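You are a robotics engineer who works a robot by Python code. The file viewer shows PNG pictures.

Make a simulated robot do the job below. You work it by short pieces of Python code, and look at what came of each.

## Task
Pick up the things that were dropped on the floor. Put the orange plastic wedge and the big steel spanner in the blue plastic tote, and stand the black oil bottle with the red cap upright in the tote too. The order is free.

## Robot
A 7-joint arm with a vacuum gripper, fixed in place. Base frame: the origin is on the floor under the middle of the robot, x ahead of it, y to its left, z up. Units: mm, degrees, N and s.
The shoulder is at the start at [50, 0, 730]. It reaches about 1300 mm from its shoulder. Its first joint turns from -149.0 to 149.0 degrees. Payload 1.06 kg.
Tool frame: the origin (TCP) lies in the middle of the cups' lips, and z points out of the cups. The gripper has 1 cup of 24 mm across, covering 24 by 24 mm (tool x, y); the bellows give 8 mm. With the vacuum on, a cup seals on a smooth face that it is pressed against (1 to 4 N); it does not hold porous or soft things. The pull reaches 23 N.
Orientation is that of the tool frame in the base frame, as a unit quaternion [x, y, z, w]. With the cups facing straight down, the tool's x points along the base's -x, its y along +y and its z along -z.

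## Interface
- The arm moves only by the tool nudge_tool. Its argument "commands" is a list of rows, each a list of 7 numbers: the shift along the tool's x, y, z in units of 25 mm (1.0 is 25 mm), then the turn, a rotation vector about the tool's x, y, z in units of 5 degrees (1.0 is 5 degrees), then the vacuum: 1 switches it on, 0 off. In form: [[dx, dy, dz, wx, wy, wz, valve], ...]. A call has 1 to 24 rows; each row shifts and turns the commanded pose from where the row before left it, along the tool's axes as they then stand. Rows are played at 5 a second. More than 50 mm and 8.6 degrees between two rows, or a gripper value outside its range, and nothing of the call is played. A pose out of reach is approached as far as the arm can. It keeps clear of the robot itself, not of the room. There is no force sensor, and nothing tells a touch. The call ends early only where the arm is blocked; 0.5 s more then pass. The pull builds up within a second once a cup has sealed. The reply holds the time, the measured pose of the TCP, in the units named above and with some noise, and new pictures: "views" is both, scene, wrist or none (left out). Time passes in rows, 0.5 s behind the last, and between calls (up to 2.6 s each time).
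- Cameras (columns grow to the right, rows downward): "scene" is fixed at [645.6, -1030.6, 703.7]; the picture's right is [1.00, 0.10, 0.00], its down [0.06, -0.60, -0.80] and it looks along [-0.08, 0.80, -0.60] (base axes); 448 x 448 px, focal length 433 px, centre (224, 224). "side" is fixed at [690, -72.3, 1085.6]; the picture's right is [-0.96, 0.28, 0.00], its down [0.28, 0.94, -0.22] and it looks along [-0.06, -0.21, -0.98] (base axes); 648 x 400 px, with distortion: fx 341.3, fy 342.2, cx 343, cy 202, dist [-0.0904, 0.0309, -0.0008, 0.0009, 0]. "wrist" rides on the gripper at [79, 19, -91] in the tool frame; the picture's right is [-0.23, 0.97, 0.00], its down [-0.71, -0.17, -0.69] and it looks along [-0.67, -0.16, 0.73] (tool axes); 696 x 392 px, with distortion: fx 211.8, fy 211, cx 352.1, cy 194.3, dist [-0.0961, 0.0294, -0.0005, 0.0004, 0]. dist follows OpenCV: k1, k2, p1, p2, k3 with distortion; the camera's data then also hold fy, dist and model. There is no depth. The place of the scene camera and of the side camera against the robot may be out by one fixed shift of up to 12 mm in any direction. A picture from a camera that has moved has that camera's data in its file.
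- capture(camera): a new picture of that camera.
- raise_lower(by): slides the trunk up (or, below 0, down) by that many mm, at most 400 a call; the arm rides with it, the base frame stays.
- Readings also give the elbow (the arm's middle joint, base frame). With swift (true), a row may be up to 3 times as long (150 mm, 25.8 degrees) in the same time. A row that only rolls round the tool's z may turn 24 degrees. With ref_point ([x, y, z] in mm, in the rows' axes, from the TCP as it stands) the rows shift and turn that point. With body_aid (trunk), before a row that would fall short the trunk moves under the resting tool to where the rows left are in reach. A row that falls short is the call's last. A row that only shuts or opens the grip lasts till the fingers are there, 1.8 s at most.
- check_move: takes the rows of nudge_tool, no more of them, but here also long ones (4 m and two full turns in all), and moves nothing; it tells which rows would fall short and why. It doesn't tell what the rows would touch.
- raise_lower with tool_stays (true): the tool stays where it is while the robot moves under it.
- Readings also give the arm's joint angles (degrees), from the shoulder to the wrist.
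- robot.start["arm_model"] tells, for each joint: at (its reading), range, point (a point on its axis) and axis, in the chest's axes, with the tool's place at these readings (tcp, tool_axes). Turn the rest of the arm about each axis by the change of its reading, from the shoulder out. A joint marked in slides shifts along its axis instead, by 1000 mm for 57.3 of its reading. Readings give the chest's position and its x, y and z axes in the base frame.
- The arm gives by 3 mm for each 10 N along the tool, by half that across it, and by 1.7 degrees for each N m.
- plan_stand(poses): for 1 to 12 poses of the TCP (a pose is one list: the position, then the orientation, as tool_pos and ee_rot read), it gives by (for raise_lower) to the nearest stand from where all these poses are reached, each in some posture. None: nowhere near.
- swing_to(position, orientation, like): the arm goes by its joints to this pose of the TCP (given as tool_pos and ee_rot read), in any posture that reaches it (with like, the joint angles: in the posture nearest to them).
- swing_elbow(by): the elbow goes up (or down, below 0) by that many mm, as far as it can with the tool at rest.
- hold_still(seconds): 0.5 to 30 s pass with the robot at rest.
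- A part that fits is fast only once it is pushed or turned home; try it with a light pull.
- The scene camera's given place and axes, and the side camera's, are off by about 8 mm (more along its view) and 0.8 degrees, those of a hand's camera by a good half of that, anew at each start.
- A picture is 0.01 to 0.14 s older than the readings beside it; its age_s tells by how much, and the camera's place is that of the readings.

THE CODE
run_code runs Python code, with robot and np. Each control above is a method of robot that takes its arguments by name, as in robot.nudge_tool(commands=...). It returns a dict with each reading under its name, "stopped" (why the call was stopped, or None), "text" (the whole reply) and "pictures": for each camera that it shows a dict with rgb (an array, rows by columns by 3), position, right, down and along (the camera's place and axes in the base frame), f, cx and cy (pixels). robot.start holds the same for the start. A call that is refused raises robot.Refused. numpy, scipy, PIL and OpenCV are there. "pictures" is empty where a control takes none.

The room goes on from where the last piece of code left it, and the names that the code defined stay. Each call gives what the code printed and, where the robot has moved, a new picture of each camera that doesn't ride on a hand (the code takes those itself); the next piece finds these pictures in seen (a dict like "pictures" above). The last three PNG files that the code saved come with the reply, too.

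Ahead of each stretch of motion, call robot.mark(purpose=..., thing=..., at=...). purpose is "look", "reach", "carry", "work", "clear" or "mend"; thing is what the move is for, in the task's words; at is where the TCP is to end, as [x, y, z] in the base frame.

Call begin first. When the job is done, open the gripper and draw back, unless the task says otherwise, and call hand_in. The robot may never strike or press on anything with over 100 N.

Request:
begin()

```text
The code runs in /workdir/runs/start0.
clock: 0.0
tool_pos: [339.3, -597.8, 293.4]
ee_rot: [0.0, 1.0, 0.0, 0.0]
joint angles: [64.2, 69.8, 8.0, 5.1, 0.0, -69.8, -64.2]
elbow: [296.4, -514.8, 518.6]
trunk travel left (down, up): [-225.0, 485.0]
chest position: [-0.6, 0.6, 730.1]
chest axes: [[1.0, 0.0004, 0.0], [-0.0004, 1.0, 0.0001], [0.0, -0.0001, 1.0]]
at 0 s; pictures: scene, side
```

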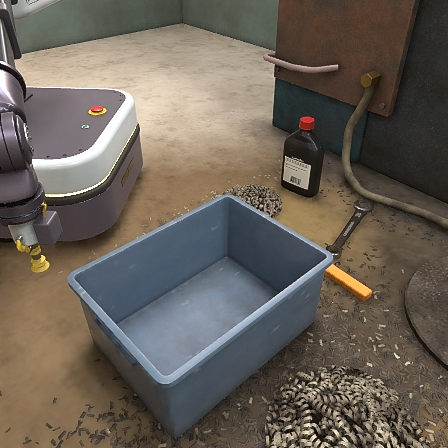

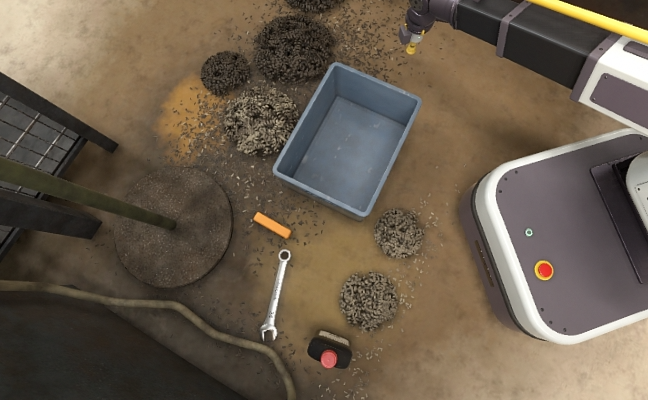

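```python
import numpy as np, cv2, json
from PIL import Image
s=robot.start
for k,v in s.items():
    if k!='pictures': print(k, v)
for c,p in s['pictures'].items():
    print(c,{k:v for k,v in p.items() if k!='rgb'})
w=robot.capture(camera='wrist')
print(w['text'])
print({k:v for k,v in w['pictures']['wrist'].items() if k!='rgb'})
def save(img,name,sc=1,box=None):
    if box is not None: img=img[box[1]:box[3],box[0]:box[2]]
    Image.fromarray(cv2.resize(img,None,fx=sc,fy=sc,interpolation=cv2.INTER_CUBIC)).save(name)
save(s['pictures']['scene']['rgb'],'scene.png',2.5)
save(s['pictures']['side']['rgb'],'side.png',2.5)
save(w['pictures']['wrist']['rgb'],'wrist.png',2)
```

```text
stopped None
text clock: 0.0
tool_pos: [339.3, -597.8, 293.4]
ee_rot: [0.0, 1.0, 0.0, 0.0]
joint angles: [64.2, 69.8, 8.0, 5.1, 0.0, -69.8, -64.2]
elbow: [296.4, -514.8, 518.6]
trunk travel left (down, up): [-225.0, 485.0]
chest position: [-0.6, 0.6, 730.1]
chest axes: [[1.0, 0.0004, 0.0], [-0.0004, 1.0, 0.0001], [0.0, -0.0001, 1.0]]
clock 0.0
tool_pos [339.3, -597.8, 293.4]
ee_rot [0.0, 1.0, 0.0, 0.0]
joint angles [64.2, 69.8, 8.0, 5.1, 0.0, -69.8, -64.2]
elbow [296.4, -514.8, 518.6]
trunk travel left (down, up) [-225.0, 485.0]
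chest position [-0.6, 0.6, 730.1]
chest axes [[1.0, 0.0004, 0.0], [-0.0004, 1.0, 0.0001], [0.0, -0.0001, 1.0]]
arm_model {'at': [64.19, 69.83, 8.0, 5.06, 0.0, -69.83, -64.21], 'range': [[-147.0, 147.0], [38.0, 138.0], [0.0, 18.0], [0.0, 18.0], [-164.0, 164.0], [-115.0, 115.0], [-172.0, 172.0]], 'point': [[50.0, 0.0, -129.9], [50.0, 0.0, 0.1], [254.2, -422.2, -172.2], [298.5, -513.7, -209.5], [298.5, -513.7, -209.5], [339.3, -598.2, -244.0], [339.3, -598.2, -309.0]], 'axis': [[0.0, -0.0001, -1.0], [-0.9002, -0.4354, 0.0], [0.4087, -0.8451, -0.3447], [0.4087, -0.8451, -0.3447], [0.4087, -0.8451, -0.3447], [-0.9002, -0.4354, 0.0001], [0.0, -0.0001, -1.0]], 'slides': [False, False, True, True, False, False, False], 'tcp': [339.3, -598.2, -437.0], 'tool_axes': [[-1.0, -0.0004, 0.0], [-0.0004, 1.0, -0.0001], [0.0, -0.0001, -1.0]]}
scene {'position': array([  645.6, -1030.6,   703.7]), 'right': array([0.9953, 0.0965, 0.    ]), 'down': array([ 0.058 , -0.5979, -0.7995]), 'along': array([-0.0771,  0.7958, -0.6007]), 'f': 433.4, 'cx': 224.0, 'cy': 224.0, 'age_s': 0.019}
wrist {'position': array([ 261. , -580.2,  383.4]), 'right': array([0.2348, 0.972 , 0.    ]), 'down': array([ 0.7078, -0.171 ,  0.6853]), 'along': array([ 0.6661, -0.1609, -0.7282]), 'f': 211.8, 'cx': 352.1, 'cy': 194.3, 'fy': 211.0, 'dist': array([-0.0961,  0.0294, -0.0005,  0.0004,  0.    ]), 'model': 'radial', 'age_s': 0.035}
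side {'position': array([ 690. ,  -72.3, 1085.6]), 'right': array([-0.9595,  0.2818,  0.    ]), 'down': array([ 0.2751,  0.9367, -0.2164]), 'along': array([-0.061 , -0.2077, -0.9763]), 'f': 341.3, 'cx': 343.0, 'cy': 202.0, 'fy': 342.2, 'dist': array([-0.0904,  0.0309, -0.0008,  0.0009,  0.    ]), 'model': 'radial', 'age_s': 0.043}
taken
{'position': array([ 261. , -580.2,  383.4]), 'right': array([0.2348, 0.972 , 0.    ]), 'down': array([ 0.7078, -0.171 ,  0.6853]), 'along': array([ 0.6661, -0.1609, -0.7282]), 'f': 211.8, 'cx': 352.1, 'cy': 194.3, 'fy': 211.0, 'dist': array([-0.0961,  0.0294, -0.0005,  0.0004,  0.    ]), 'model': 'radial', 'age_s': 0.035}
at 0 s; pictures: scene.png, side.png, wrist.png
```

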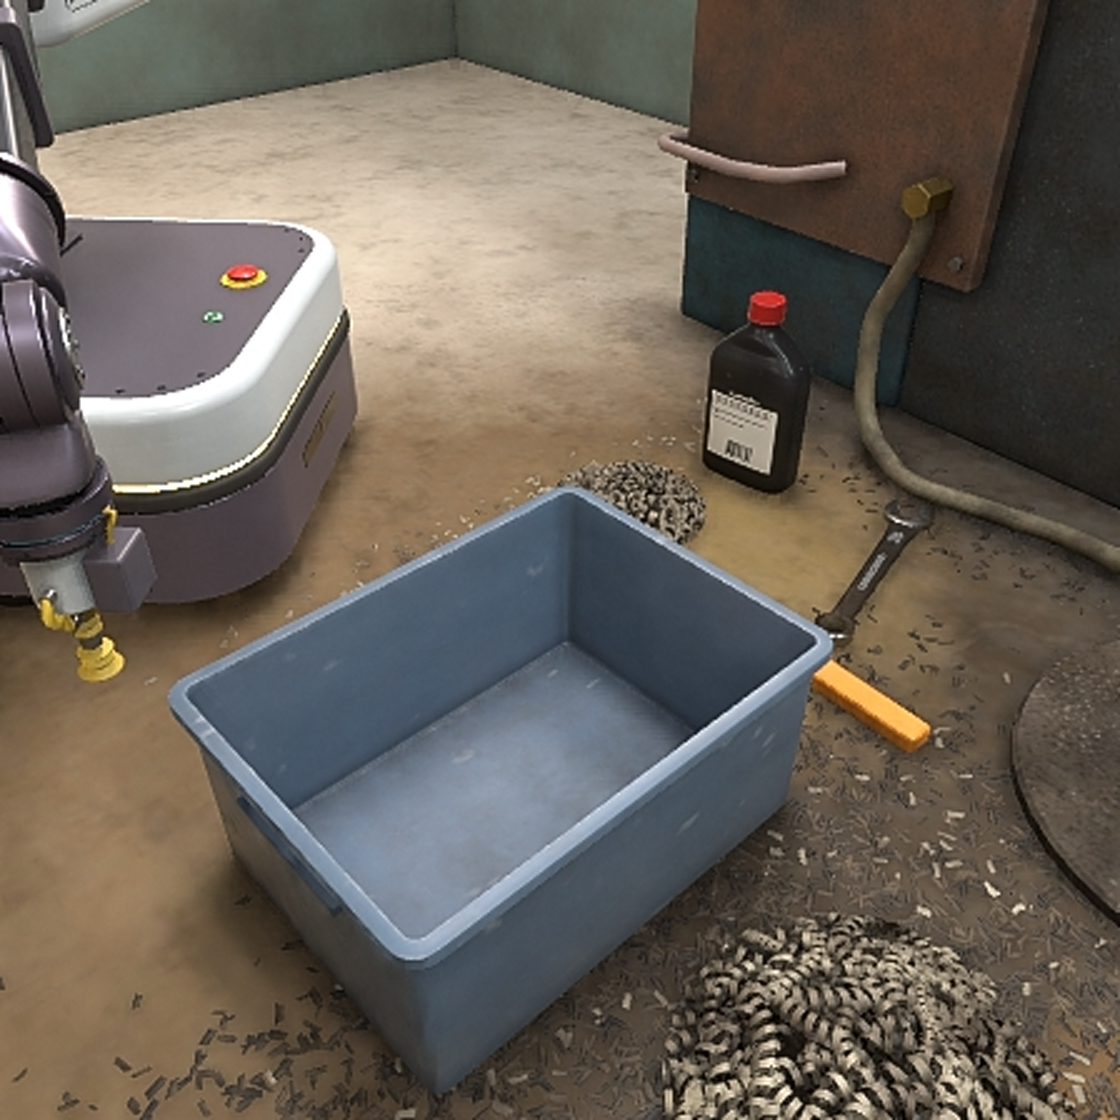

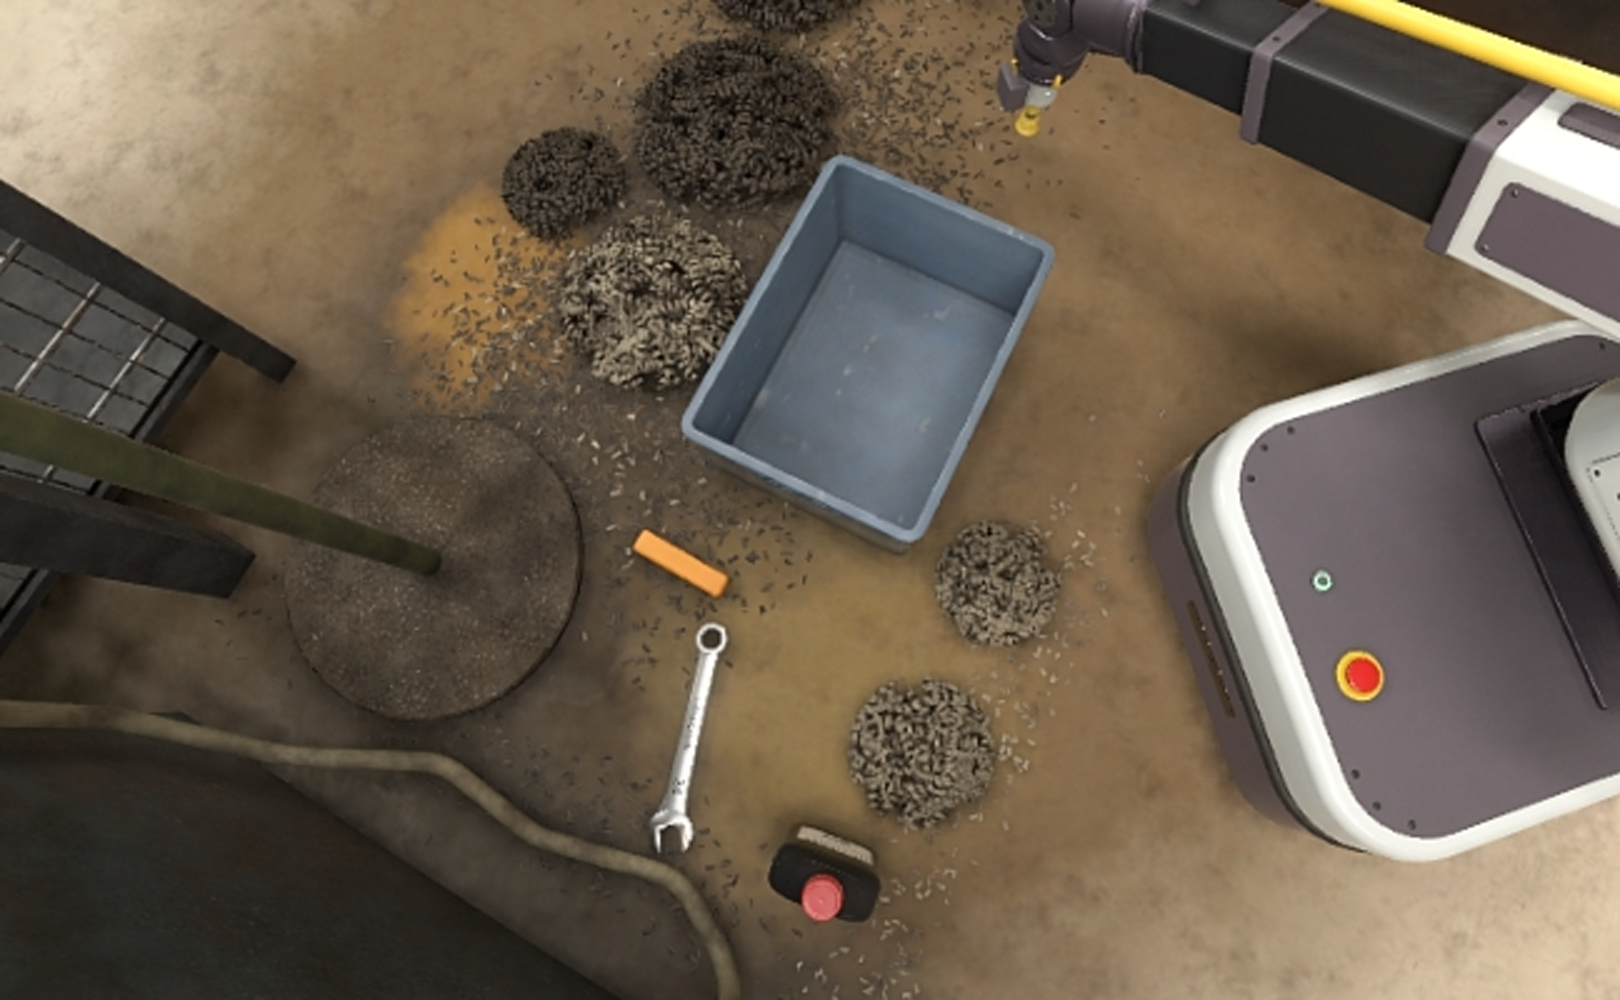

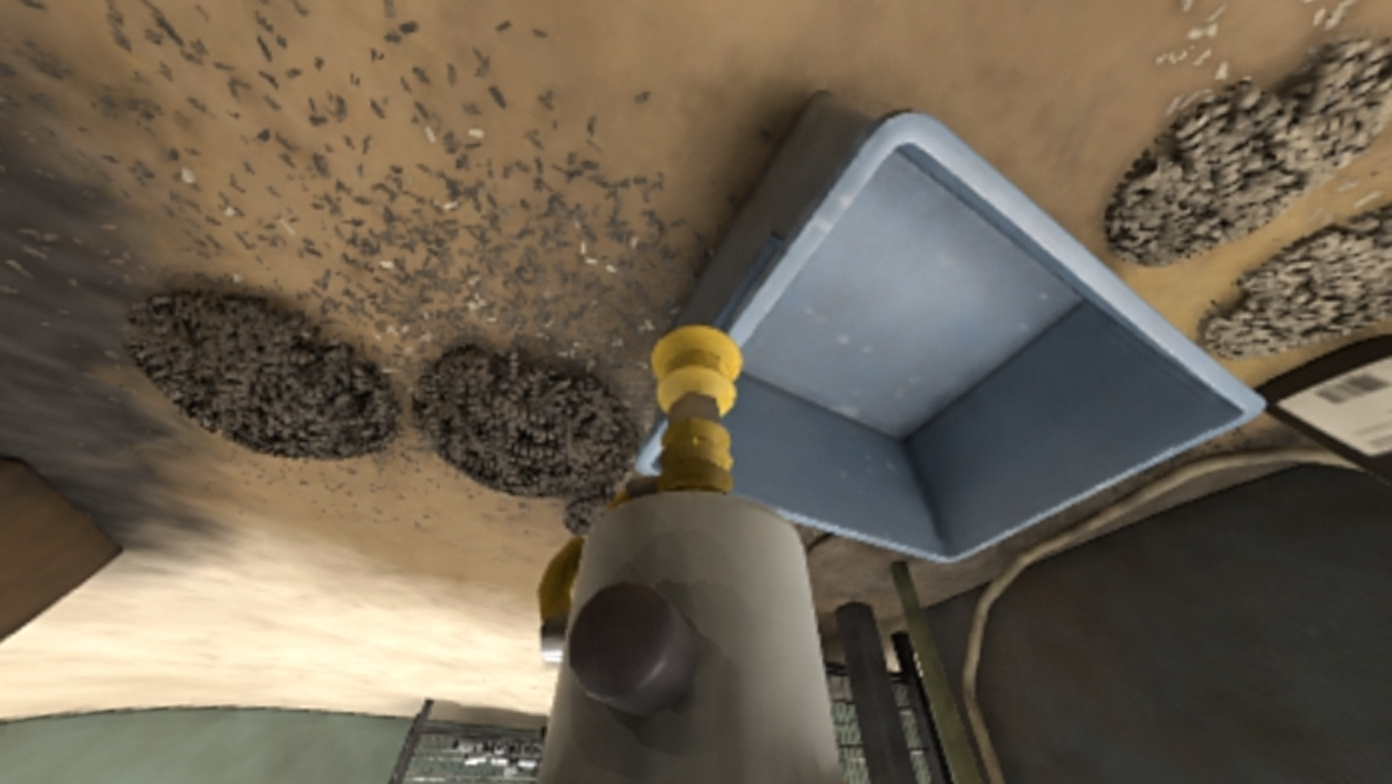

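```python
def avg(cam,n=6):
    ps=[robot.capture(camera=cam)['pictures'][cam] for _ in range(n)]
    p=dict(ps[-1]); p['rgb']=np.mean([q['rgb'].astype(float) for q in ps],0).round().astype(np.uint8); return p
SC=avg('scene'); SD=avg('side'); W0=avg('wrist',3)
def Kd(p):
    K=np.array([[p['f'],0,p['cx']],[0,p.get('fy',p['f']),p['cy']],[0,0,1.]])
    return K,np.array(p.get('dist',np.zeros(5)),float)
def Rm(p): return np.array([p['right'],p['down'],p['along']],float)
def ray(p,u,v):
    K,d=Kd(p)
    x=cv2.undistortPointsIter(np.array([[[u,v]]],float),K,d,None,None,(3,100,1e-9))[0,0]
    r=Rm(p).T@np.array([x[0],x[1],1]); return np.array(p['position'],float),r/np.linalg.norm(r)
def onz(p,u,v,z):
    o,r=ray(p,u,v); return o+r*(z-o[2])/r[2]
def proj(p,X):
    K,d=Kd(p); X=np.atleast_2d(X).astype(float)
    Xc=(X-p['position'])@Rm(p).T
    return cv2.projectPoints(Xc,np.zeros(3),np.zeros(3),K,d)[0][:,0]
def tri(obs):
    A=np.zeros((3,3));b=np.zeros(3);rs=[]
    for p,u,v in obs:
        o,r=ray(p,u,v);M=np.eye(3)-np.outer(r,r);A+=M;b+=M@o;rs.append((o,M))
    X=np.linalg.solve(A,b); return X,[round(float(np.linalg.norm(M@(X-o))),1) for o,M in rs]
def crop(p,box,sc,name,pts=None,step=10,gamma=1.0):
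    # pixel coords: pixel index i has centre i (ticks at centres)
    img=p['rgb'][box[1]:box[3],box[0]:box[2]]
    if gamma!=1: img=(255*(img/255.)**gamma).astype(np.uint8)
    im=cv2.resize(img,None,fx=sc,fy=sc,interpolation=cv2.INTER_CUBIC).copy()
    for u in range((box[0]//step+1)*step,box[2],step):
        x=int((u-box[0]+.5)*sc); cv2.line(im,(x,0),(x,8),(0,255,0),1); cv2.putText(im,str(u),(x-12,20),0,0.4,(0,255,0),1)
    for v in range((box[1]//step+1)*step,box[3],step):
        y=int((v-box[1]+.5)*sc); cv2.line(im,(0,y),(8,y),(0,255,0),1); cv2.putText(im,str(v),(10,y+4),0,0.4,(0,255,0),1)
    if pts is not None:
        for u,v in pts: cv2.circle(im,(int((u-box[0]+.5)*sc),int((v-box[1]+.5)*sc)),2,(255,0,255),-1)
    Image.fromarray(im).save(name)
crop(SD,(240,200,370,380),6,'a.png',gamma=.8)
crop(SC,(265,105,395,310),6,'b.png',gamma=.7)
crop(SD,(260,0,450,230),5,'c.png')
print(proj(SC,s['tool_pos']),proj(SD,s['tool_pos']),proj(W0,s['tool_pos']))
```

```text
[[ 38.44345946 260.32089191]] [[412.78925031  47.13192982]] [[354.34517279 188.61634637]]
at 0 s; pictures: a.png, b.png, c.png
```

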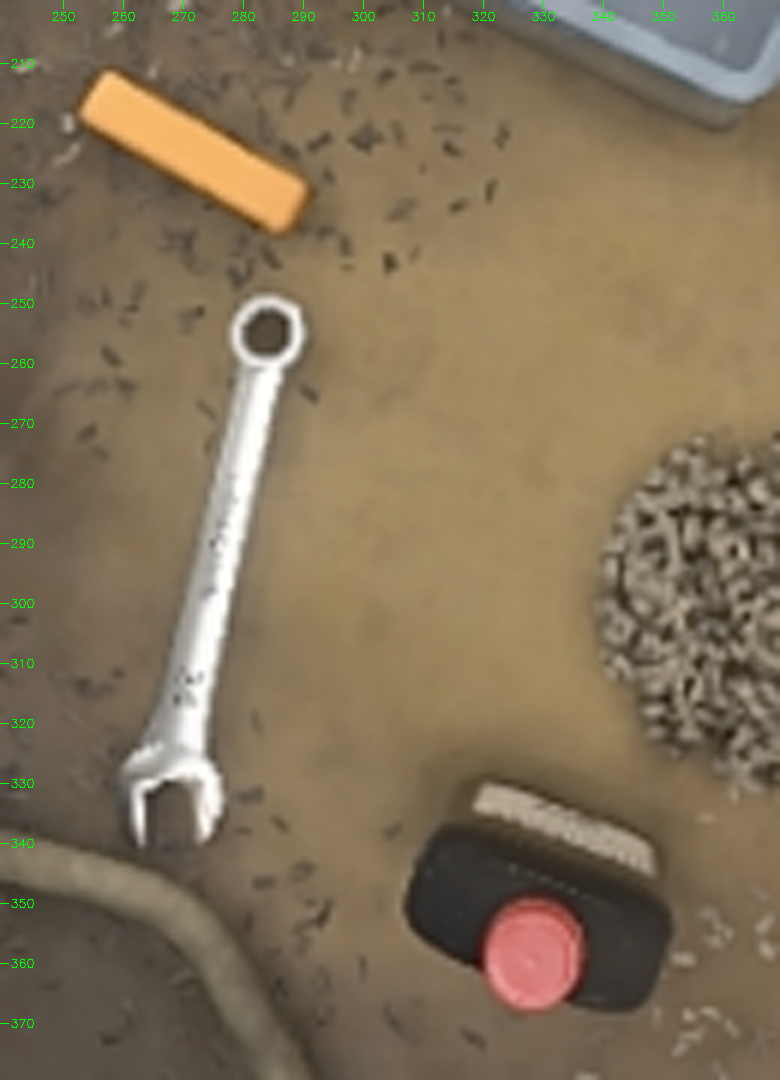

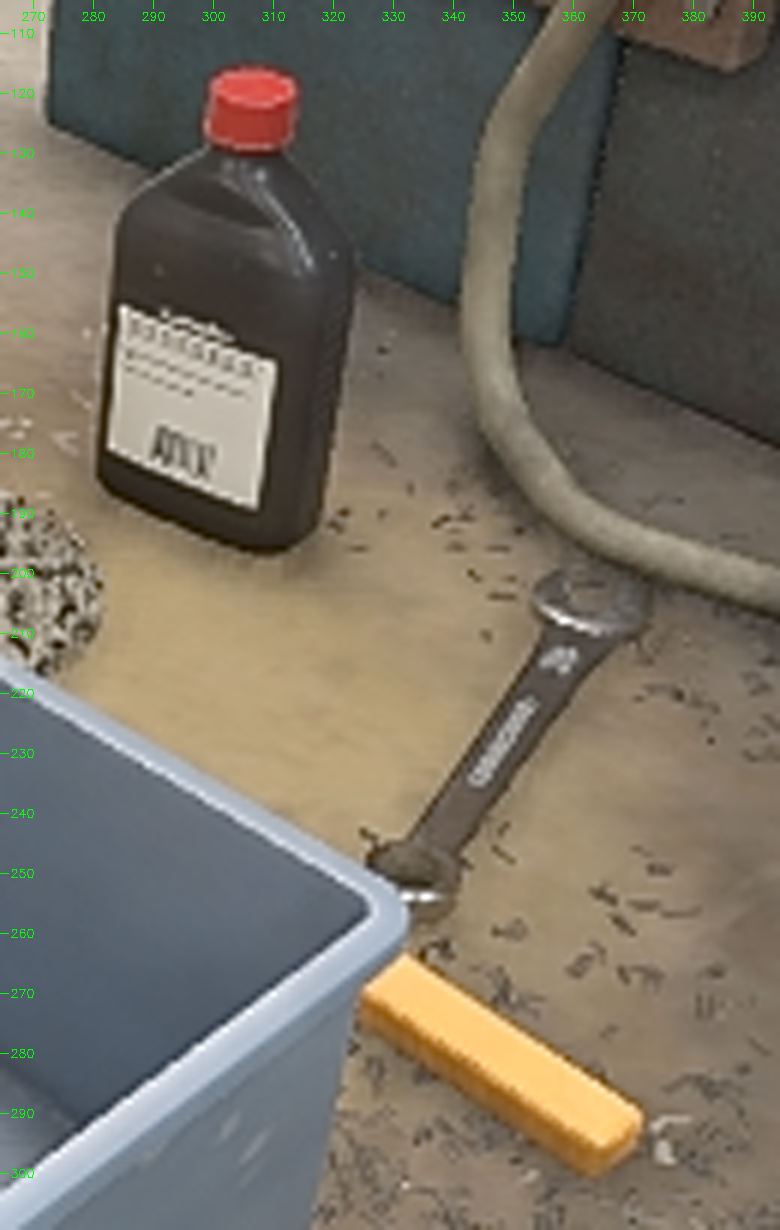

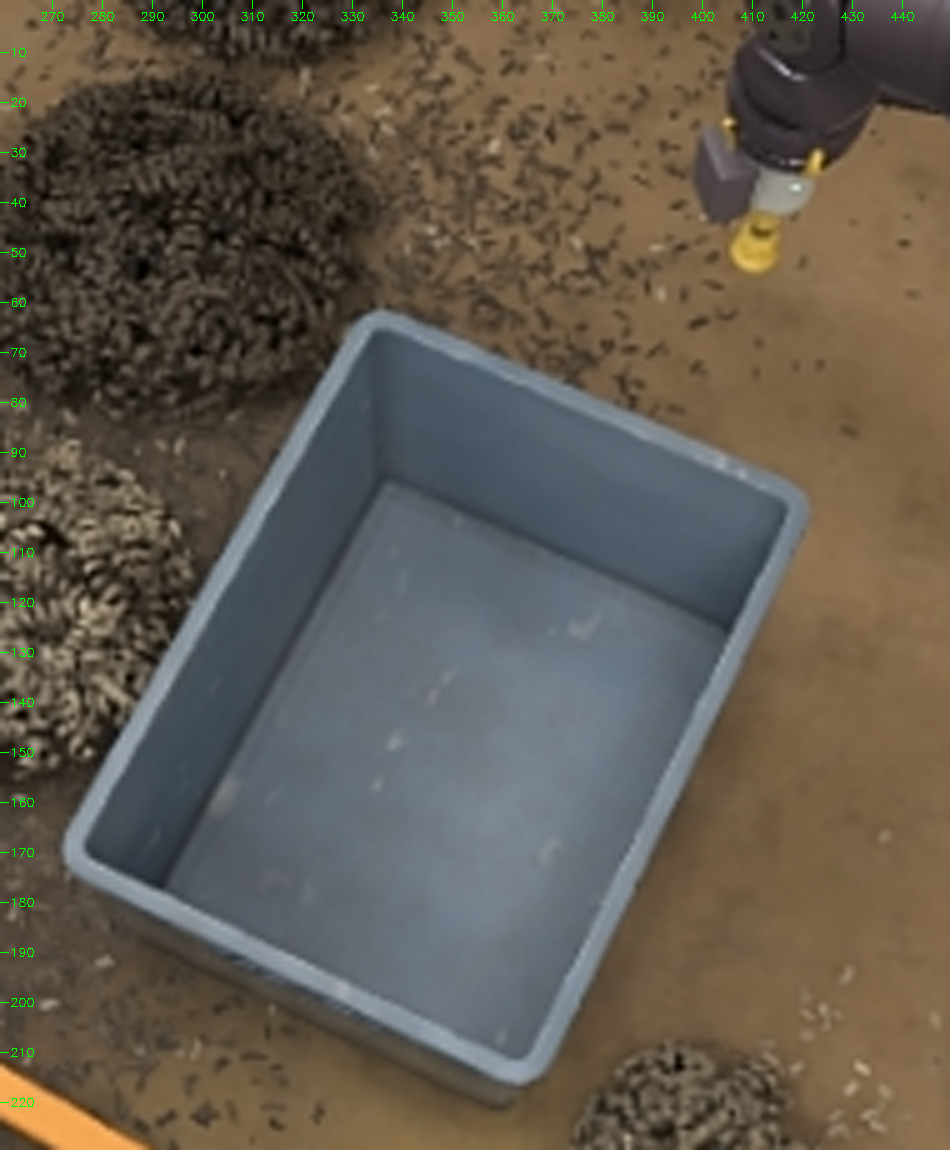

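```python
crop(SC,(0,180,240,448),4,'a.png',gamma=.8)
crop(SC,(200,180,400,400),5,'b.png',gamma=.8)
crop(W0,(300,20,696,300),3,'c.png',step=20)
```

```text
at 0 s; pictures: a.png, b.png, c.png
```

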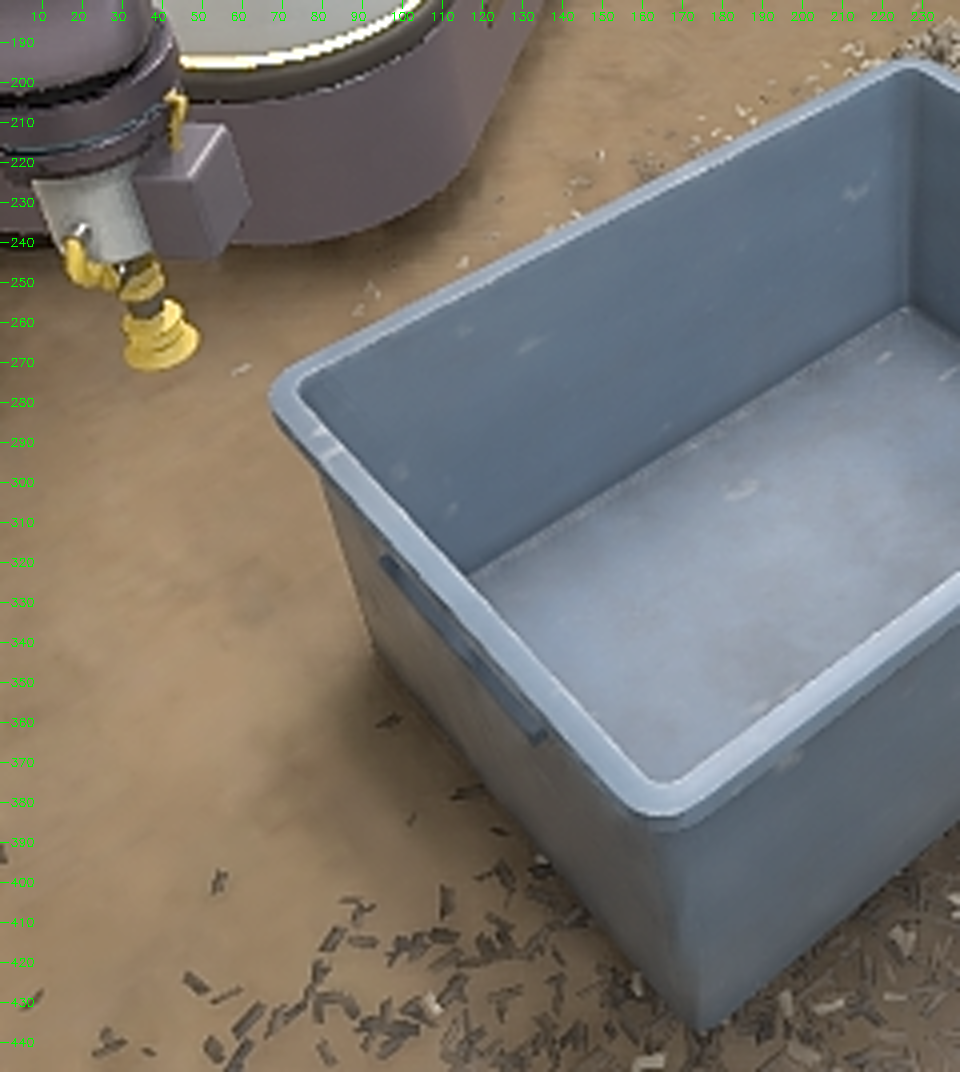

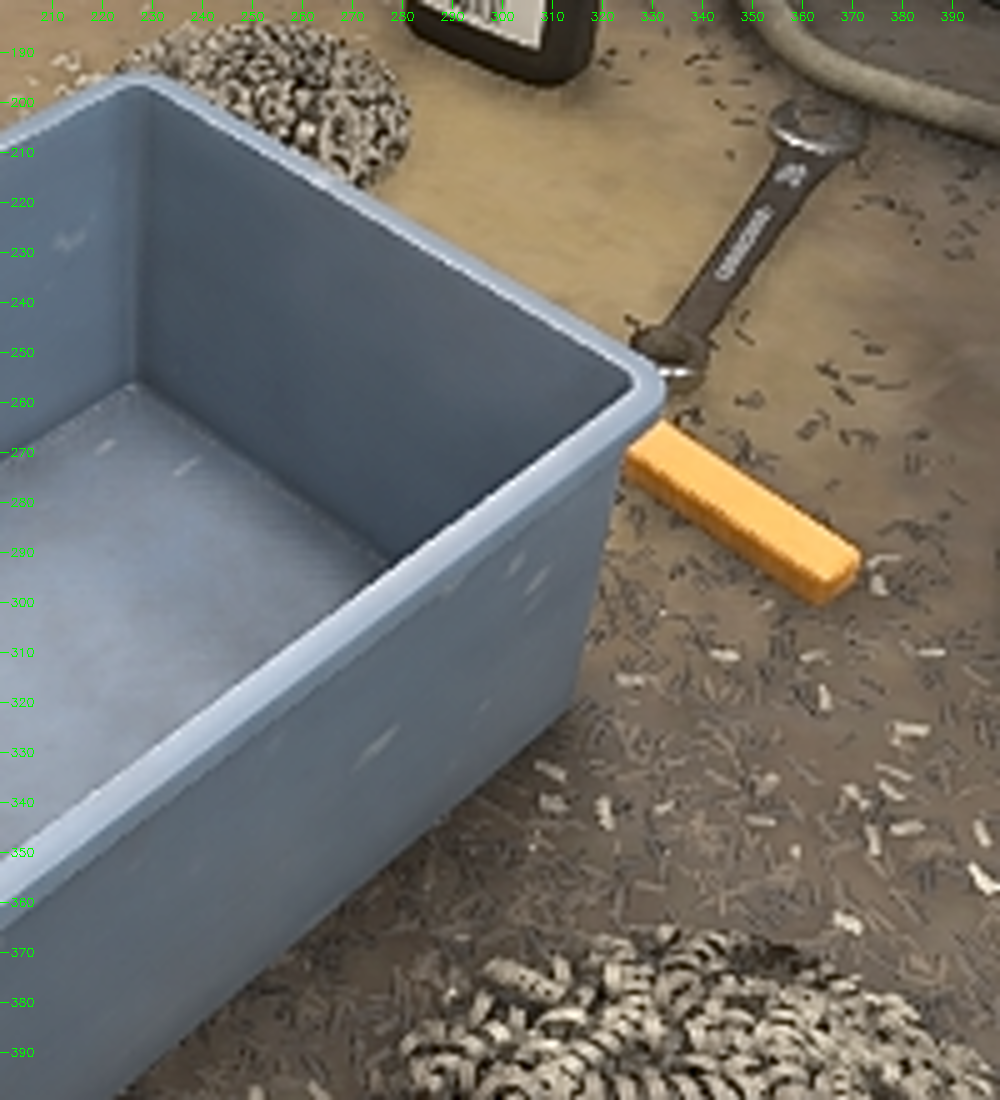

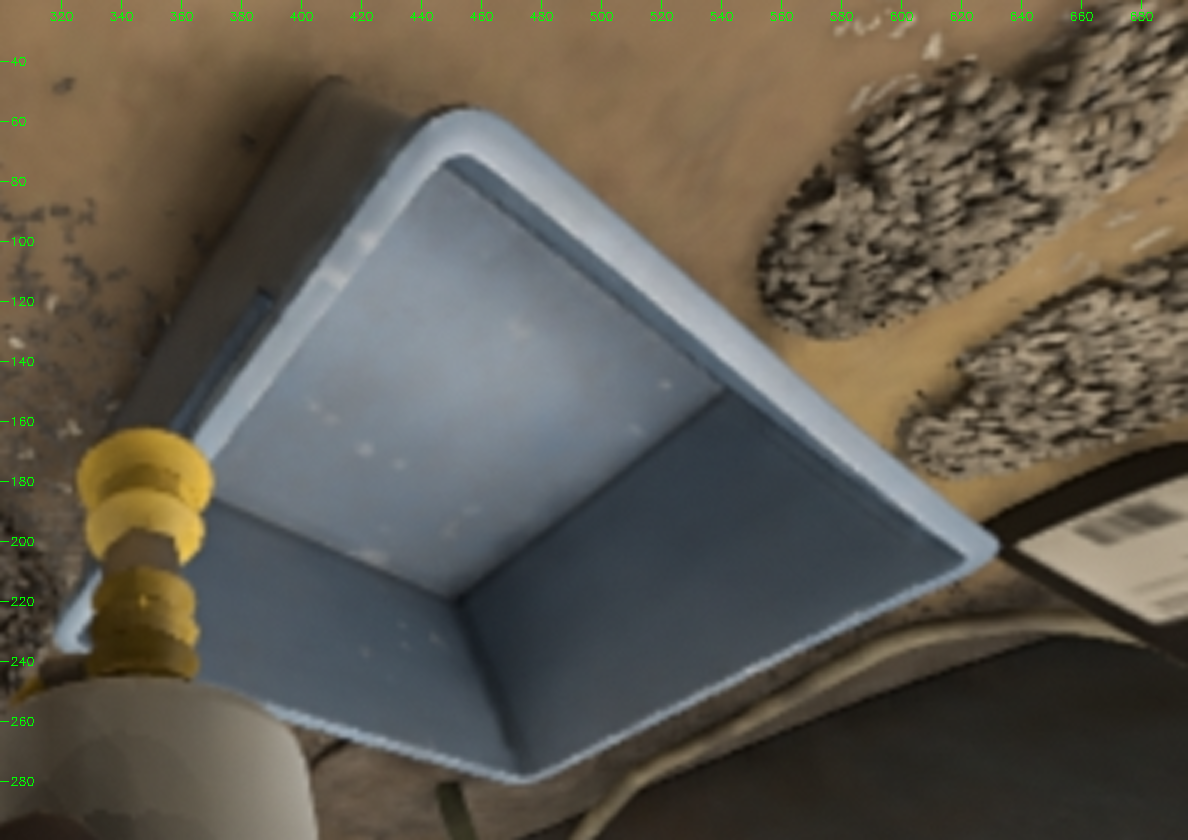

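```python
crop(SC,(5,200,75,290),10,'a.png',step=5,pts=proj(SC,s['tool_pos']))
crop(SD,(390,10,440,65),14,'b.png',step=5,pts=proj(SD,s['tool_pos']))
crop(W0,(310,150,390,260),9,'c.png',step=5,pts=proj(W0,s['tool_pos']))
```

```text
at 0 s; pictures: a.png, b.png, c.png
```

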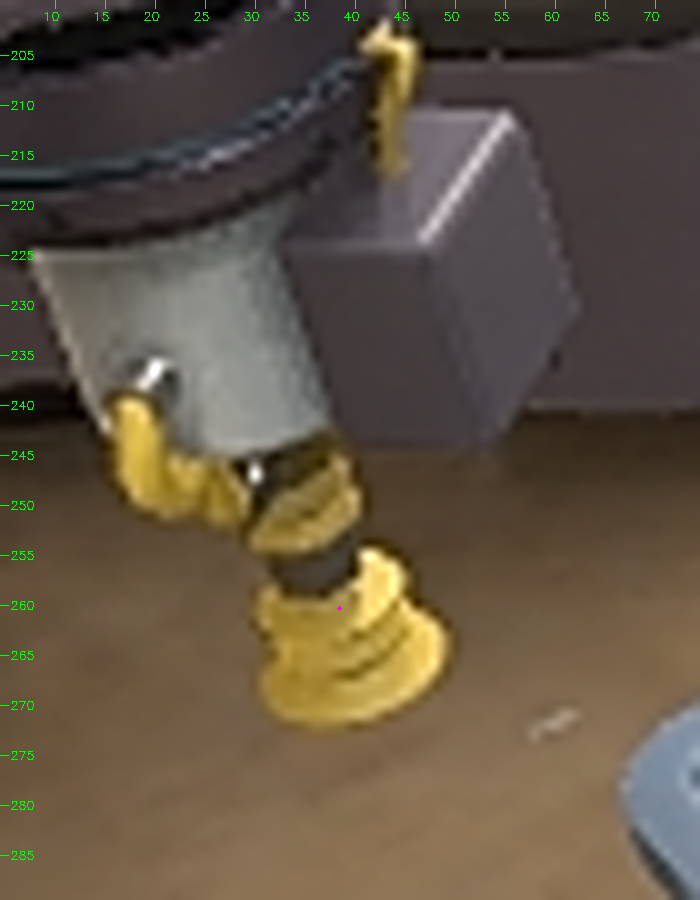

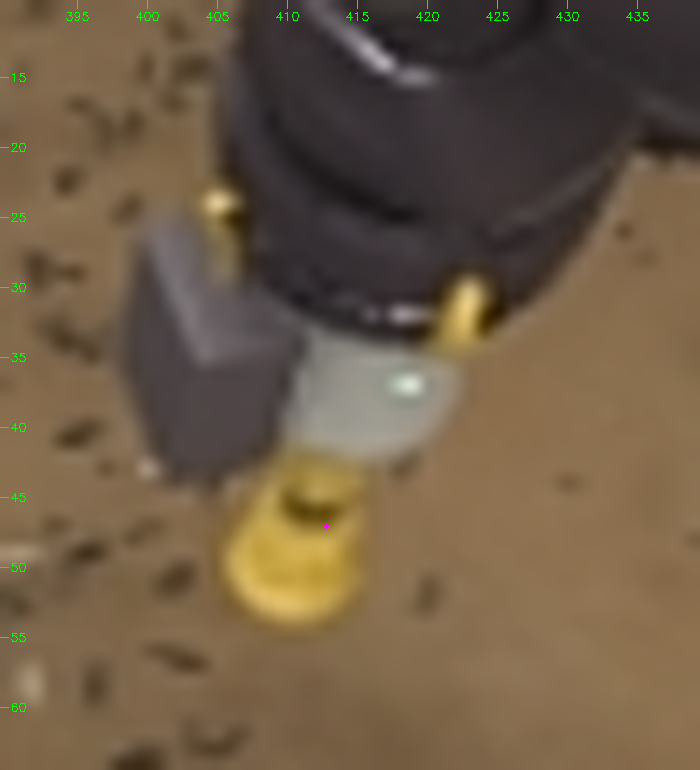

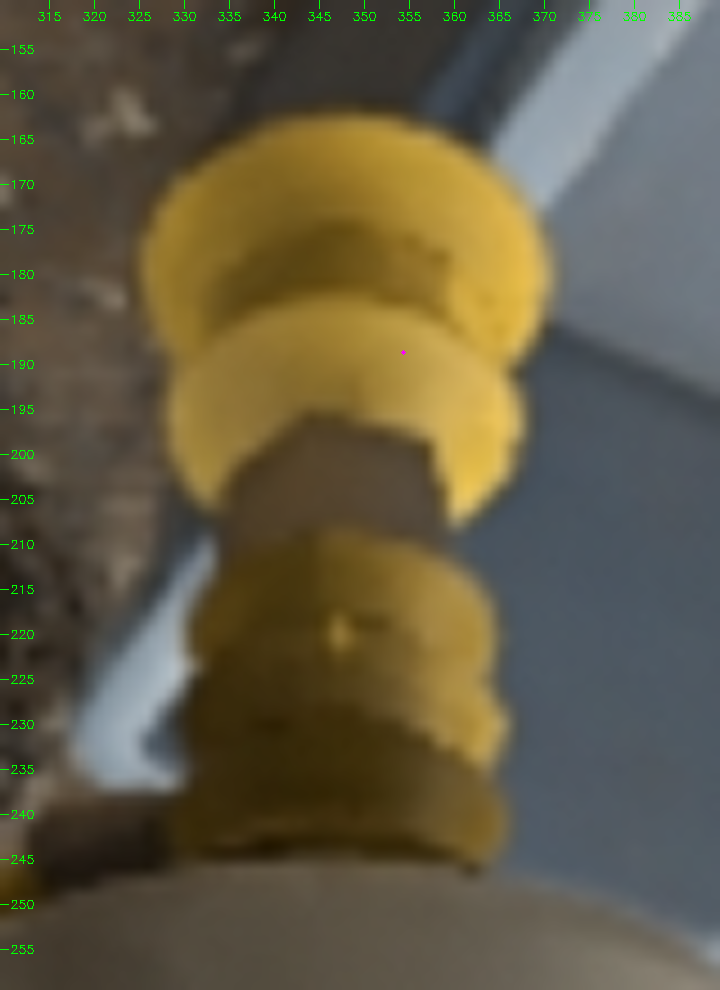

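```python
from scipy.optimize import least_squares
from scipy.spatial.transform import Rotation as Rot
def adj(p,x):
    q=dict(p); R=Rm(p)
    q['position']=np.array(p['position'],float)+R.T@x[:3]
    R2=Rot.from_rotvec(np.radians(x[3:6])).as_matrix()@R
    q['right'],q['down'],q['along']=R2; return q
raw={'sc':SC,'sd':SD,'w0':W0}
# name: (obs, fixed)
P={'tcp':({'sc':(40,266),'sd':(410.5,49.7),'w0':(348,180)},s['tool_pos']),
'A':({'sc':(71.5,278),'sd':(418.7,101),'w0':(455,64)},None),
'B':({'sc':(227.3,195.7),'sd':(364.3,213.7),'w0':(626,204)},None),
'C':({'sc':(329,255.8),'sd':(274.6,170),'w0':(474,278.5)},None),
'D':({'sc':(166,379),'sd':(335.7,63.5),'w0':(321.5,233)},None),
'm1':({'sc':(184.5,302),'sd':(369.3,169.7),'w0':(472,128.5)},None),
'm2':({'sc':(220.3,268.8),'sd':(359.7,207),'w0':(521,148)},None),
'fB':({'sc':(226.3,256.3),'w0':(541,150)},None),
'cap':({'sc':(306.6,119),'sd':(328,359.6)},None),
'ring':({'sc':(333.3,249.5),'sd':(284,254.7)},None),
'w1':({'sc':(364.5,296),'sd':(257.5,211)},None),
'w2':({'sc':(372,290.5),'sd':(252.2,218.5)},None),
'w3':({'sc':(332,263),'sd':(286.3,239)},None),
'stop':({'sc':(96.5,108.5),'sd':(543.8,269.5)},None),
'led':({'sc':(84.7,126.3),'sd':(528.5,231.7)},None),
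}
for k,(o,f) in P.items():
    X,e=tri([(raw[c],*uv) for c,uv in o.items()]); print(k,X.round(1),e)
def rect(p,x0,x1,y0,y1,z=0,sc=1):
    xs=np.arange(x0,x1,1/sc); ys=np.arange(y1,y0,-1/sc)
    X,Y=np.meshgrid(xs,ys); Pn=np.stack([X,Y,np.full_like(X,z)],-1).reshape(-1,3)
    Xc=(Pn-p['position'])@Rm(p).T
    K,d=Kd(p); x=Xc[:,0]/Xc[:,2]; y=Xc[:,1]/Xc[:,2]; r2=x*x+y*y
    k=1+d[0]*r2+d[1]*r2**2
    u=K[0,0]*(x*k+2*d[2]*x*y+d[3]*(r2+2*x*x))+K[0,2]; v=K[1,1]*(y*k+d[2]*(r2+2*y*y)+2*d[3]*x*y)+K[1,2]
    u[Xc[:,2]<=0]=-10
    return cv2.remap(p['rgb'],u.reshape(X.shape).astype(np.float32),v.reshape(X.shape).astype(np.float32),cv2.INTER_CUBIC)
for n,c in zip('abc',raw): Image.fromarray(rect(raw[c],200,1200,-900,300)).save(n+'.png')
```

```text
tcp [ 341.3 -600.4  283. ] [1.9, 2.3, 1.7]
A [ 323.7 -499.6  163.7] [2.3, 4.3, 3.5]
B [ 579.2 -217.7  170.2] [4.9, 7.2, 3.0]
C [ 786.4 -409.5  173.3] [5.9, 5.2, 2.9]
D [ 531.2 -692.4  171.2] [3.1, 3.4, 5.5]
m1 [ 500.1 -386.2   -7.3] [5.3, 5.8, 2.9]
m2 [ 568.5 -272.9   -4.8] [5.5, 5.8, 1.2]
fB [ 574.3 -236.1    5.8] [0.0, 0.0]
cap [770.7 104.  222.7] [8.5, 8.5]
ring [ 841.7 -190.4   10.9] [6.2, 6.2]
w1 [ 890.  -347.9   16.1] [4.9, 4.9]
w2 [ 910.7 -328.8   15.6] [6.4, 6.4]
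w3 [ 828.6 -237.3    7.1] [0.5, 0.5]
stop [200.6  53.9 247.5] [6.3, 6.3]
led [200.6 -45.1 241.2] [4.6, 4.6]
at 0 s; pictures: a.png, b.png, c.png
```

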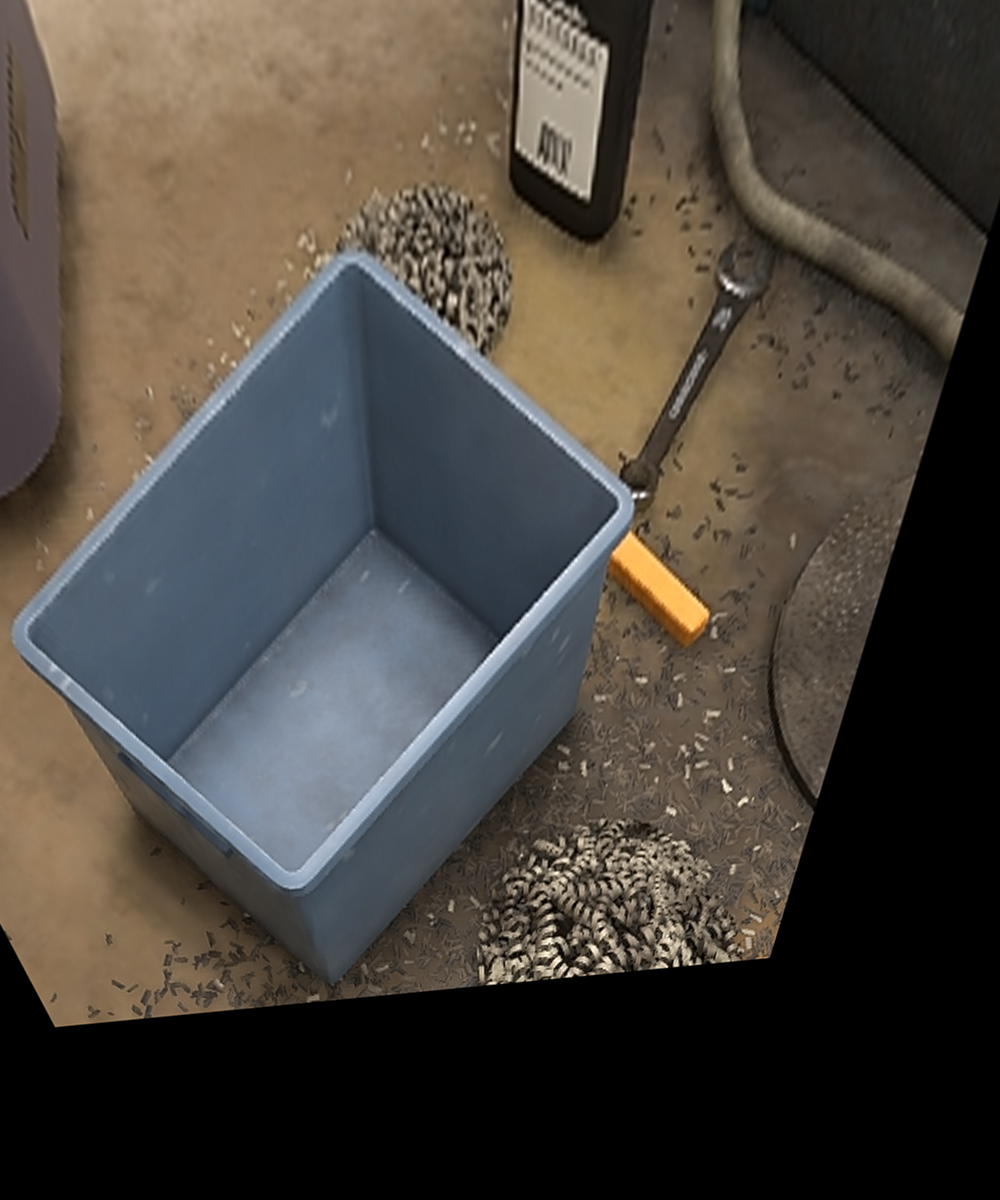

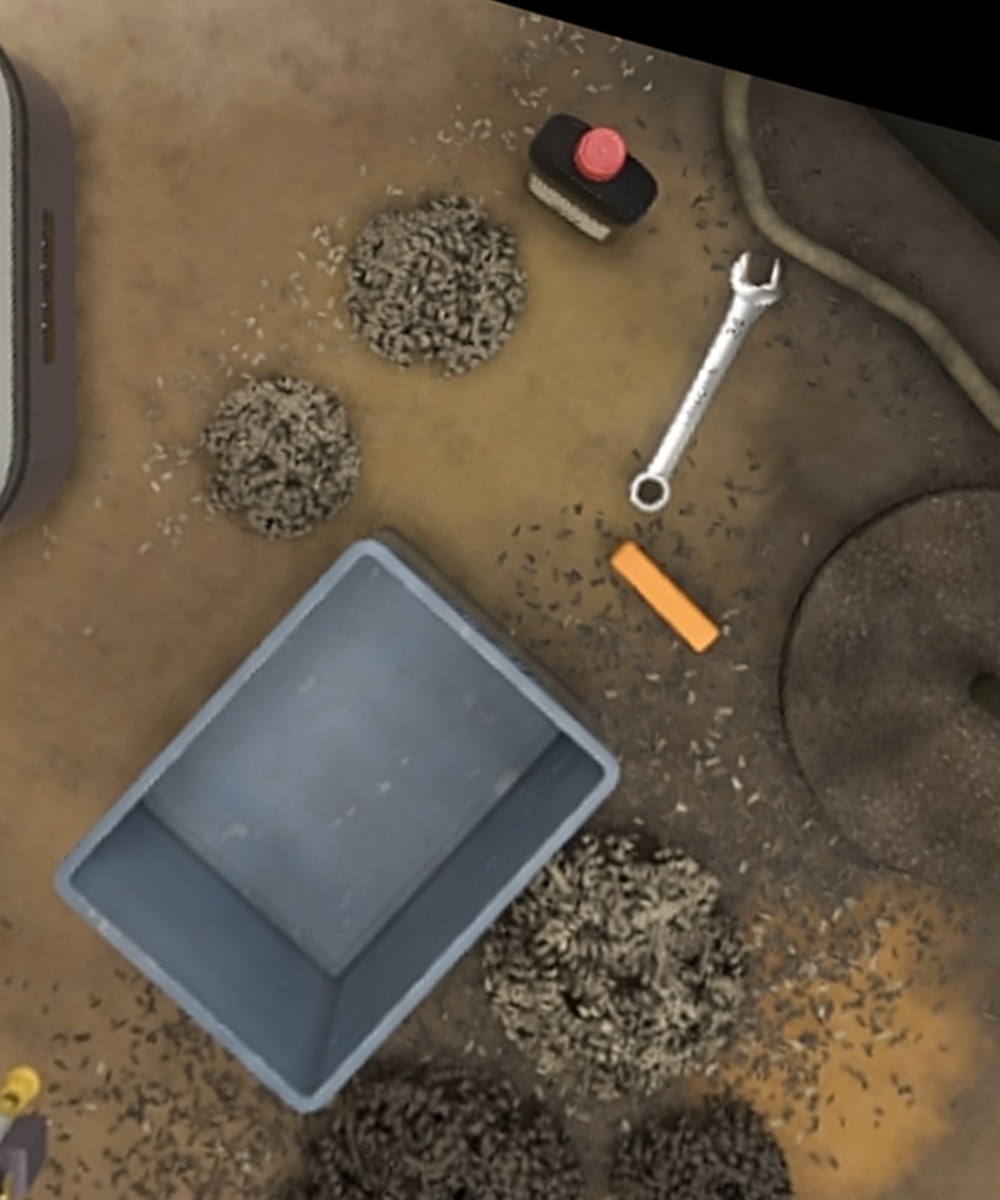

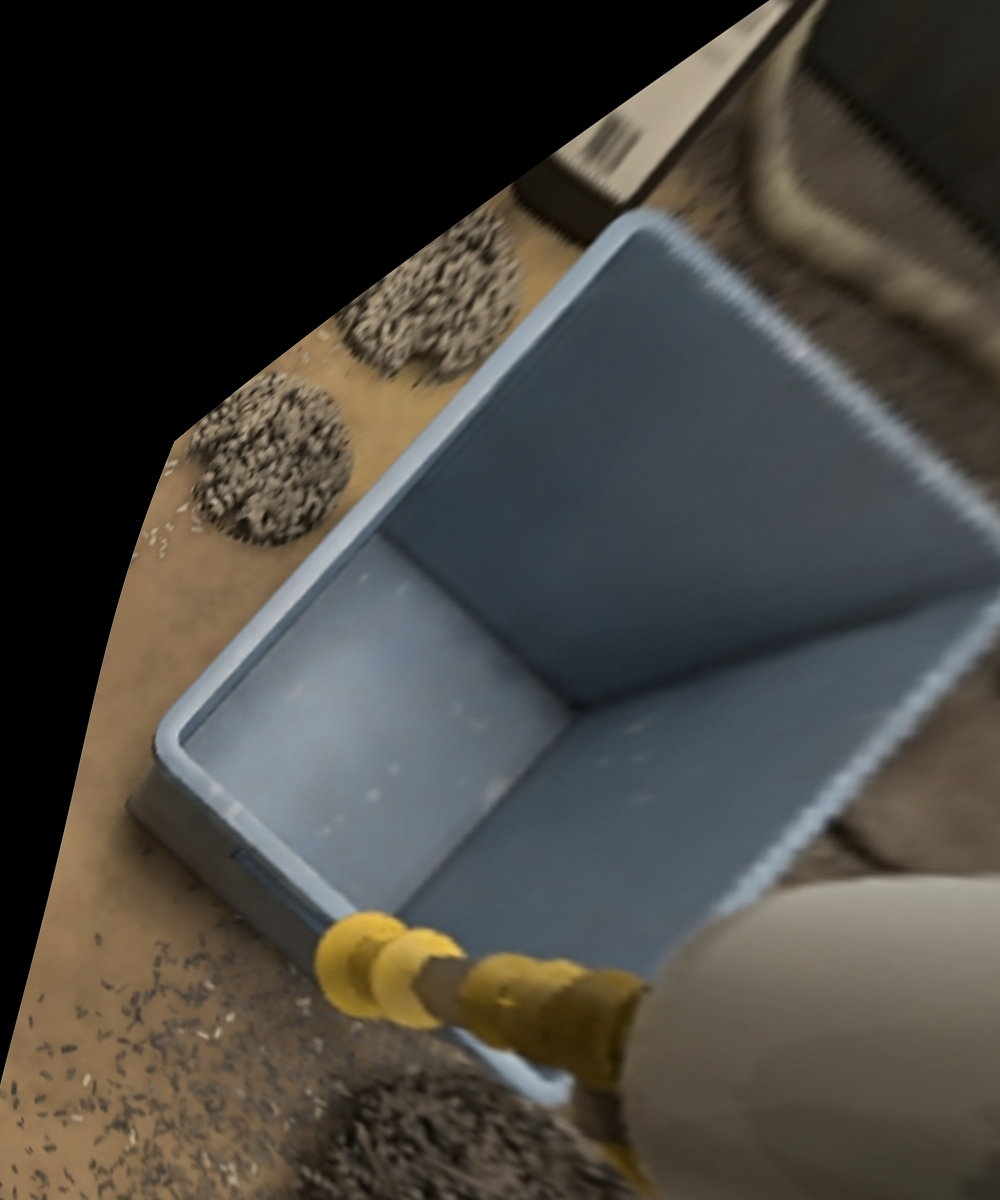

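```python
from scipy import ndimage as ndi
def hp(im,s1=1.5,s2=8):
    g=cv2.cvtColor(im,cv2.COLOR_RGB2GRAY).astype(np.float32)
    return cv2.GaussianBlur(g,(0,0),s1)-cv2.GaussianBlur(g,(0,0),s2)
def match(pa,pb,centres,half=30,srch=25,z=0,s1=1.5,thr=.6,sc=1):
    out=[]
    for x,y in centres:
        H=half+srch+20
        a=hp(rect(pa,x-H,x+H,y-H,y+H,z,sc),s1*sc,8*sc); b=hp(rect(pb,x-H,x+H,y-H,y+H,z,sc),s1*sc,8*sc)
        t=a[(H-half)*sc:(H+half)*sc+1,(H-half)*sc:(H+half)*sc+1]; S=b[20*sc:-20*sc+1,20*sc:-20*sc+1]
        if t.std()<.8: continue
        r=cv2.matchTemplate(S,t,cv2.TM_CCOEFF_NORMED); i,j=np.unravel_index(r.argmax(),r.shape)
        if r[i,j]<thr or i in(0,r.shape[0]-1) or j in(0,r.shape[1]-1): continue
        dj=.5*(r[i,j-1]-r[i,j+1])/(r[i,j-1]-2*r[i,j]+r[i,j+1]); di=.5*(r[i-1,j]-r[i+1,j])/(r[i-1,j]-2*r[i,j]+r[i+1,j])
        dx=(j+dj)/sc-srch; dy=-((i+di)/sc-srch)
        out.append(((x,y),(x+dx,y+dy),float(r[i,j])))
    return out
c1=[(900,110),(900,70),(1000,-30),(1000,-60),(930,-190),(920,-220),(900,-390),(920,-420),(920,-470),(880,-470),(840,-440),(830,-480),(870,-500),(660,170),(630,160),(490,30),(440,-30),(1000,-230),(920,-260)]
M1=match(SC,SD,c1,half=25,s1=2,thr=.5)
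for m in M1: print('sc-sd',m[0],np.round(np.subtract(m[1],m[0]),1),round(m[2],2))
c2=[(x,y) for x in range(310,480,40) for y in (-650,-680)]+[(620,-640),(660,-620),(350,-550)]
M2=match(SC,W0,c2,half=25,s1=1.5,thr=.5)
for m in M2: print('sc-w',m[0],np.round(np.subtract(m[1],m[0]),1),round(m[2],2))
c3=[(x,y) for x in range(270,460,40) for y in (-700,-740,-780,-820)]+[(360,-170),(370,-230),(520,-30),(520,-60)]
M3=match(SD,W0,c3,half=25,s1=2,thr=.5)
for m in M3: print('sd-w',m[0],np.round(np.subtract(m[1],m[0]),1),round(m[2],2))
```

```text
sc-sd (900, 110) [14.9  1. ] 0.83
sc-sd (900, 70) [15.4  2.2] 0.78
sc-sd (1000, -30) [15.3  0.3] 0.85
sc-sd (1000, -60) [15.2  1. ] 0.81
sc-sd (930, -190) [13.5  2.3] 0.93
sc-sd (920, -220) [13.   2.7] 0.95
sc-sd (900, -390) [11.4  2.8] 0.93
sc-sd (920, -420) [11.8  2.5] 0.91
sc-sd (920, -470) [10.7  2.6] 0.95
sc-sd (880, -470) [10.7  2.9] 0.94
sc-sd (840, -440) [10.7  3.5] 0.86
sc-sd (870, -500) [10.3  3.3] 0.93
sc-sd (660, 170) [15.8  4.2] 0.87
sc-sd (630, 160) [15.6  5.1] 0.79
sc-sd (490, 30) [12.9  7.7] 0.75
sc-sd (440, -30) [12.6  9.2] 0.6
sc-sd (920, -260) [12.4  2.7] 0.88
sc-w (310, -650) [-10.6   0.6] 0.94
sc-w (310, -680) [-11.1  -1. ] 0.91
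sc-w (350, -650) [-10.2  -1. ] 0.95
sc-w (350, -680) [-10.5  -0.9] 0.92
sc-w (390, -650) [-9.7 -1.3] 0.93
sc-w (390, -680) [-10.   -1.7] 0.89
sc-w (430, -650) [-9.  -1.8] 0.83
sc-w (430, -680) [-9.5 -1.8] 0.7
sc-w (470, -650) [-8.  -1.9] 0.7
sc-w (350, -550) [-8.7  0.5] 0.89
sd-w (270, -700) [-13.2 -11.3] 0.8
sd-w (270, -740) [-14.  -10.9] 0.98
sd-w (270, -780) [-13.5 -10.9] 0.93
sd-w (270, -820) [-13.6 -10.9] 0.89
sd-w (310, -700) [-14.1 -10.7] 0.93
sd-w (310, -740) [-14.  -10.9] 0.96
sd-w (310, -780) [-14.  -11.1] 0.96
sd-w (310, -820) [-13.9 -11.2] 0.97
sd-w (350, -700) [-14.  -10.4] 0.6
sd-w (350, -740) [-13.8 -10.8] 0.95
sd-w (350, -780) [-14.1 -11.3] 0.94
sd-w (350, -820) [-14.  -11.4] 0.96
sd-w (390, -740) [-13.9 -12. ] 0.62
sd-w (390, -780) [-13.8 -11.2] 0.95
sd-w (390, -820) [-13.8 -11.5] 0.94
sd-w (430, -700) [20.8  2.3] 0.57
sd-w (430, -780) [-13.5 -11.4] 0.56
sd-w (430, -820) [-13.7 -11.3] 0.93
at 0 s; pictures: none, as the robot has not moved
```

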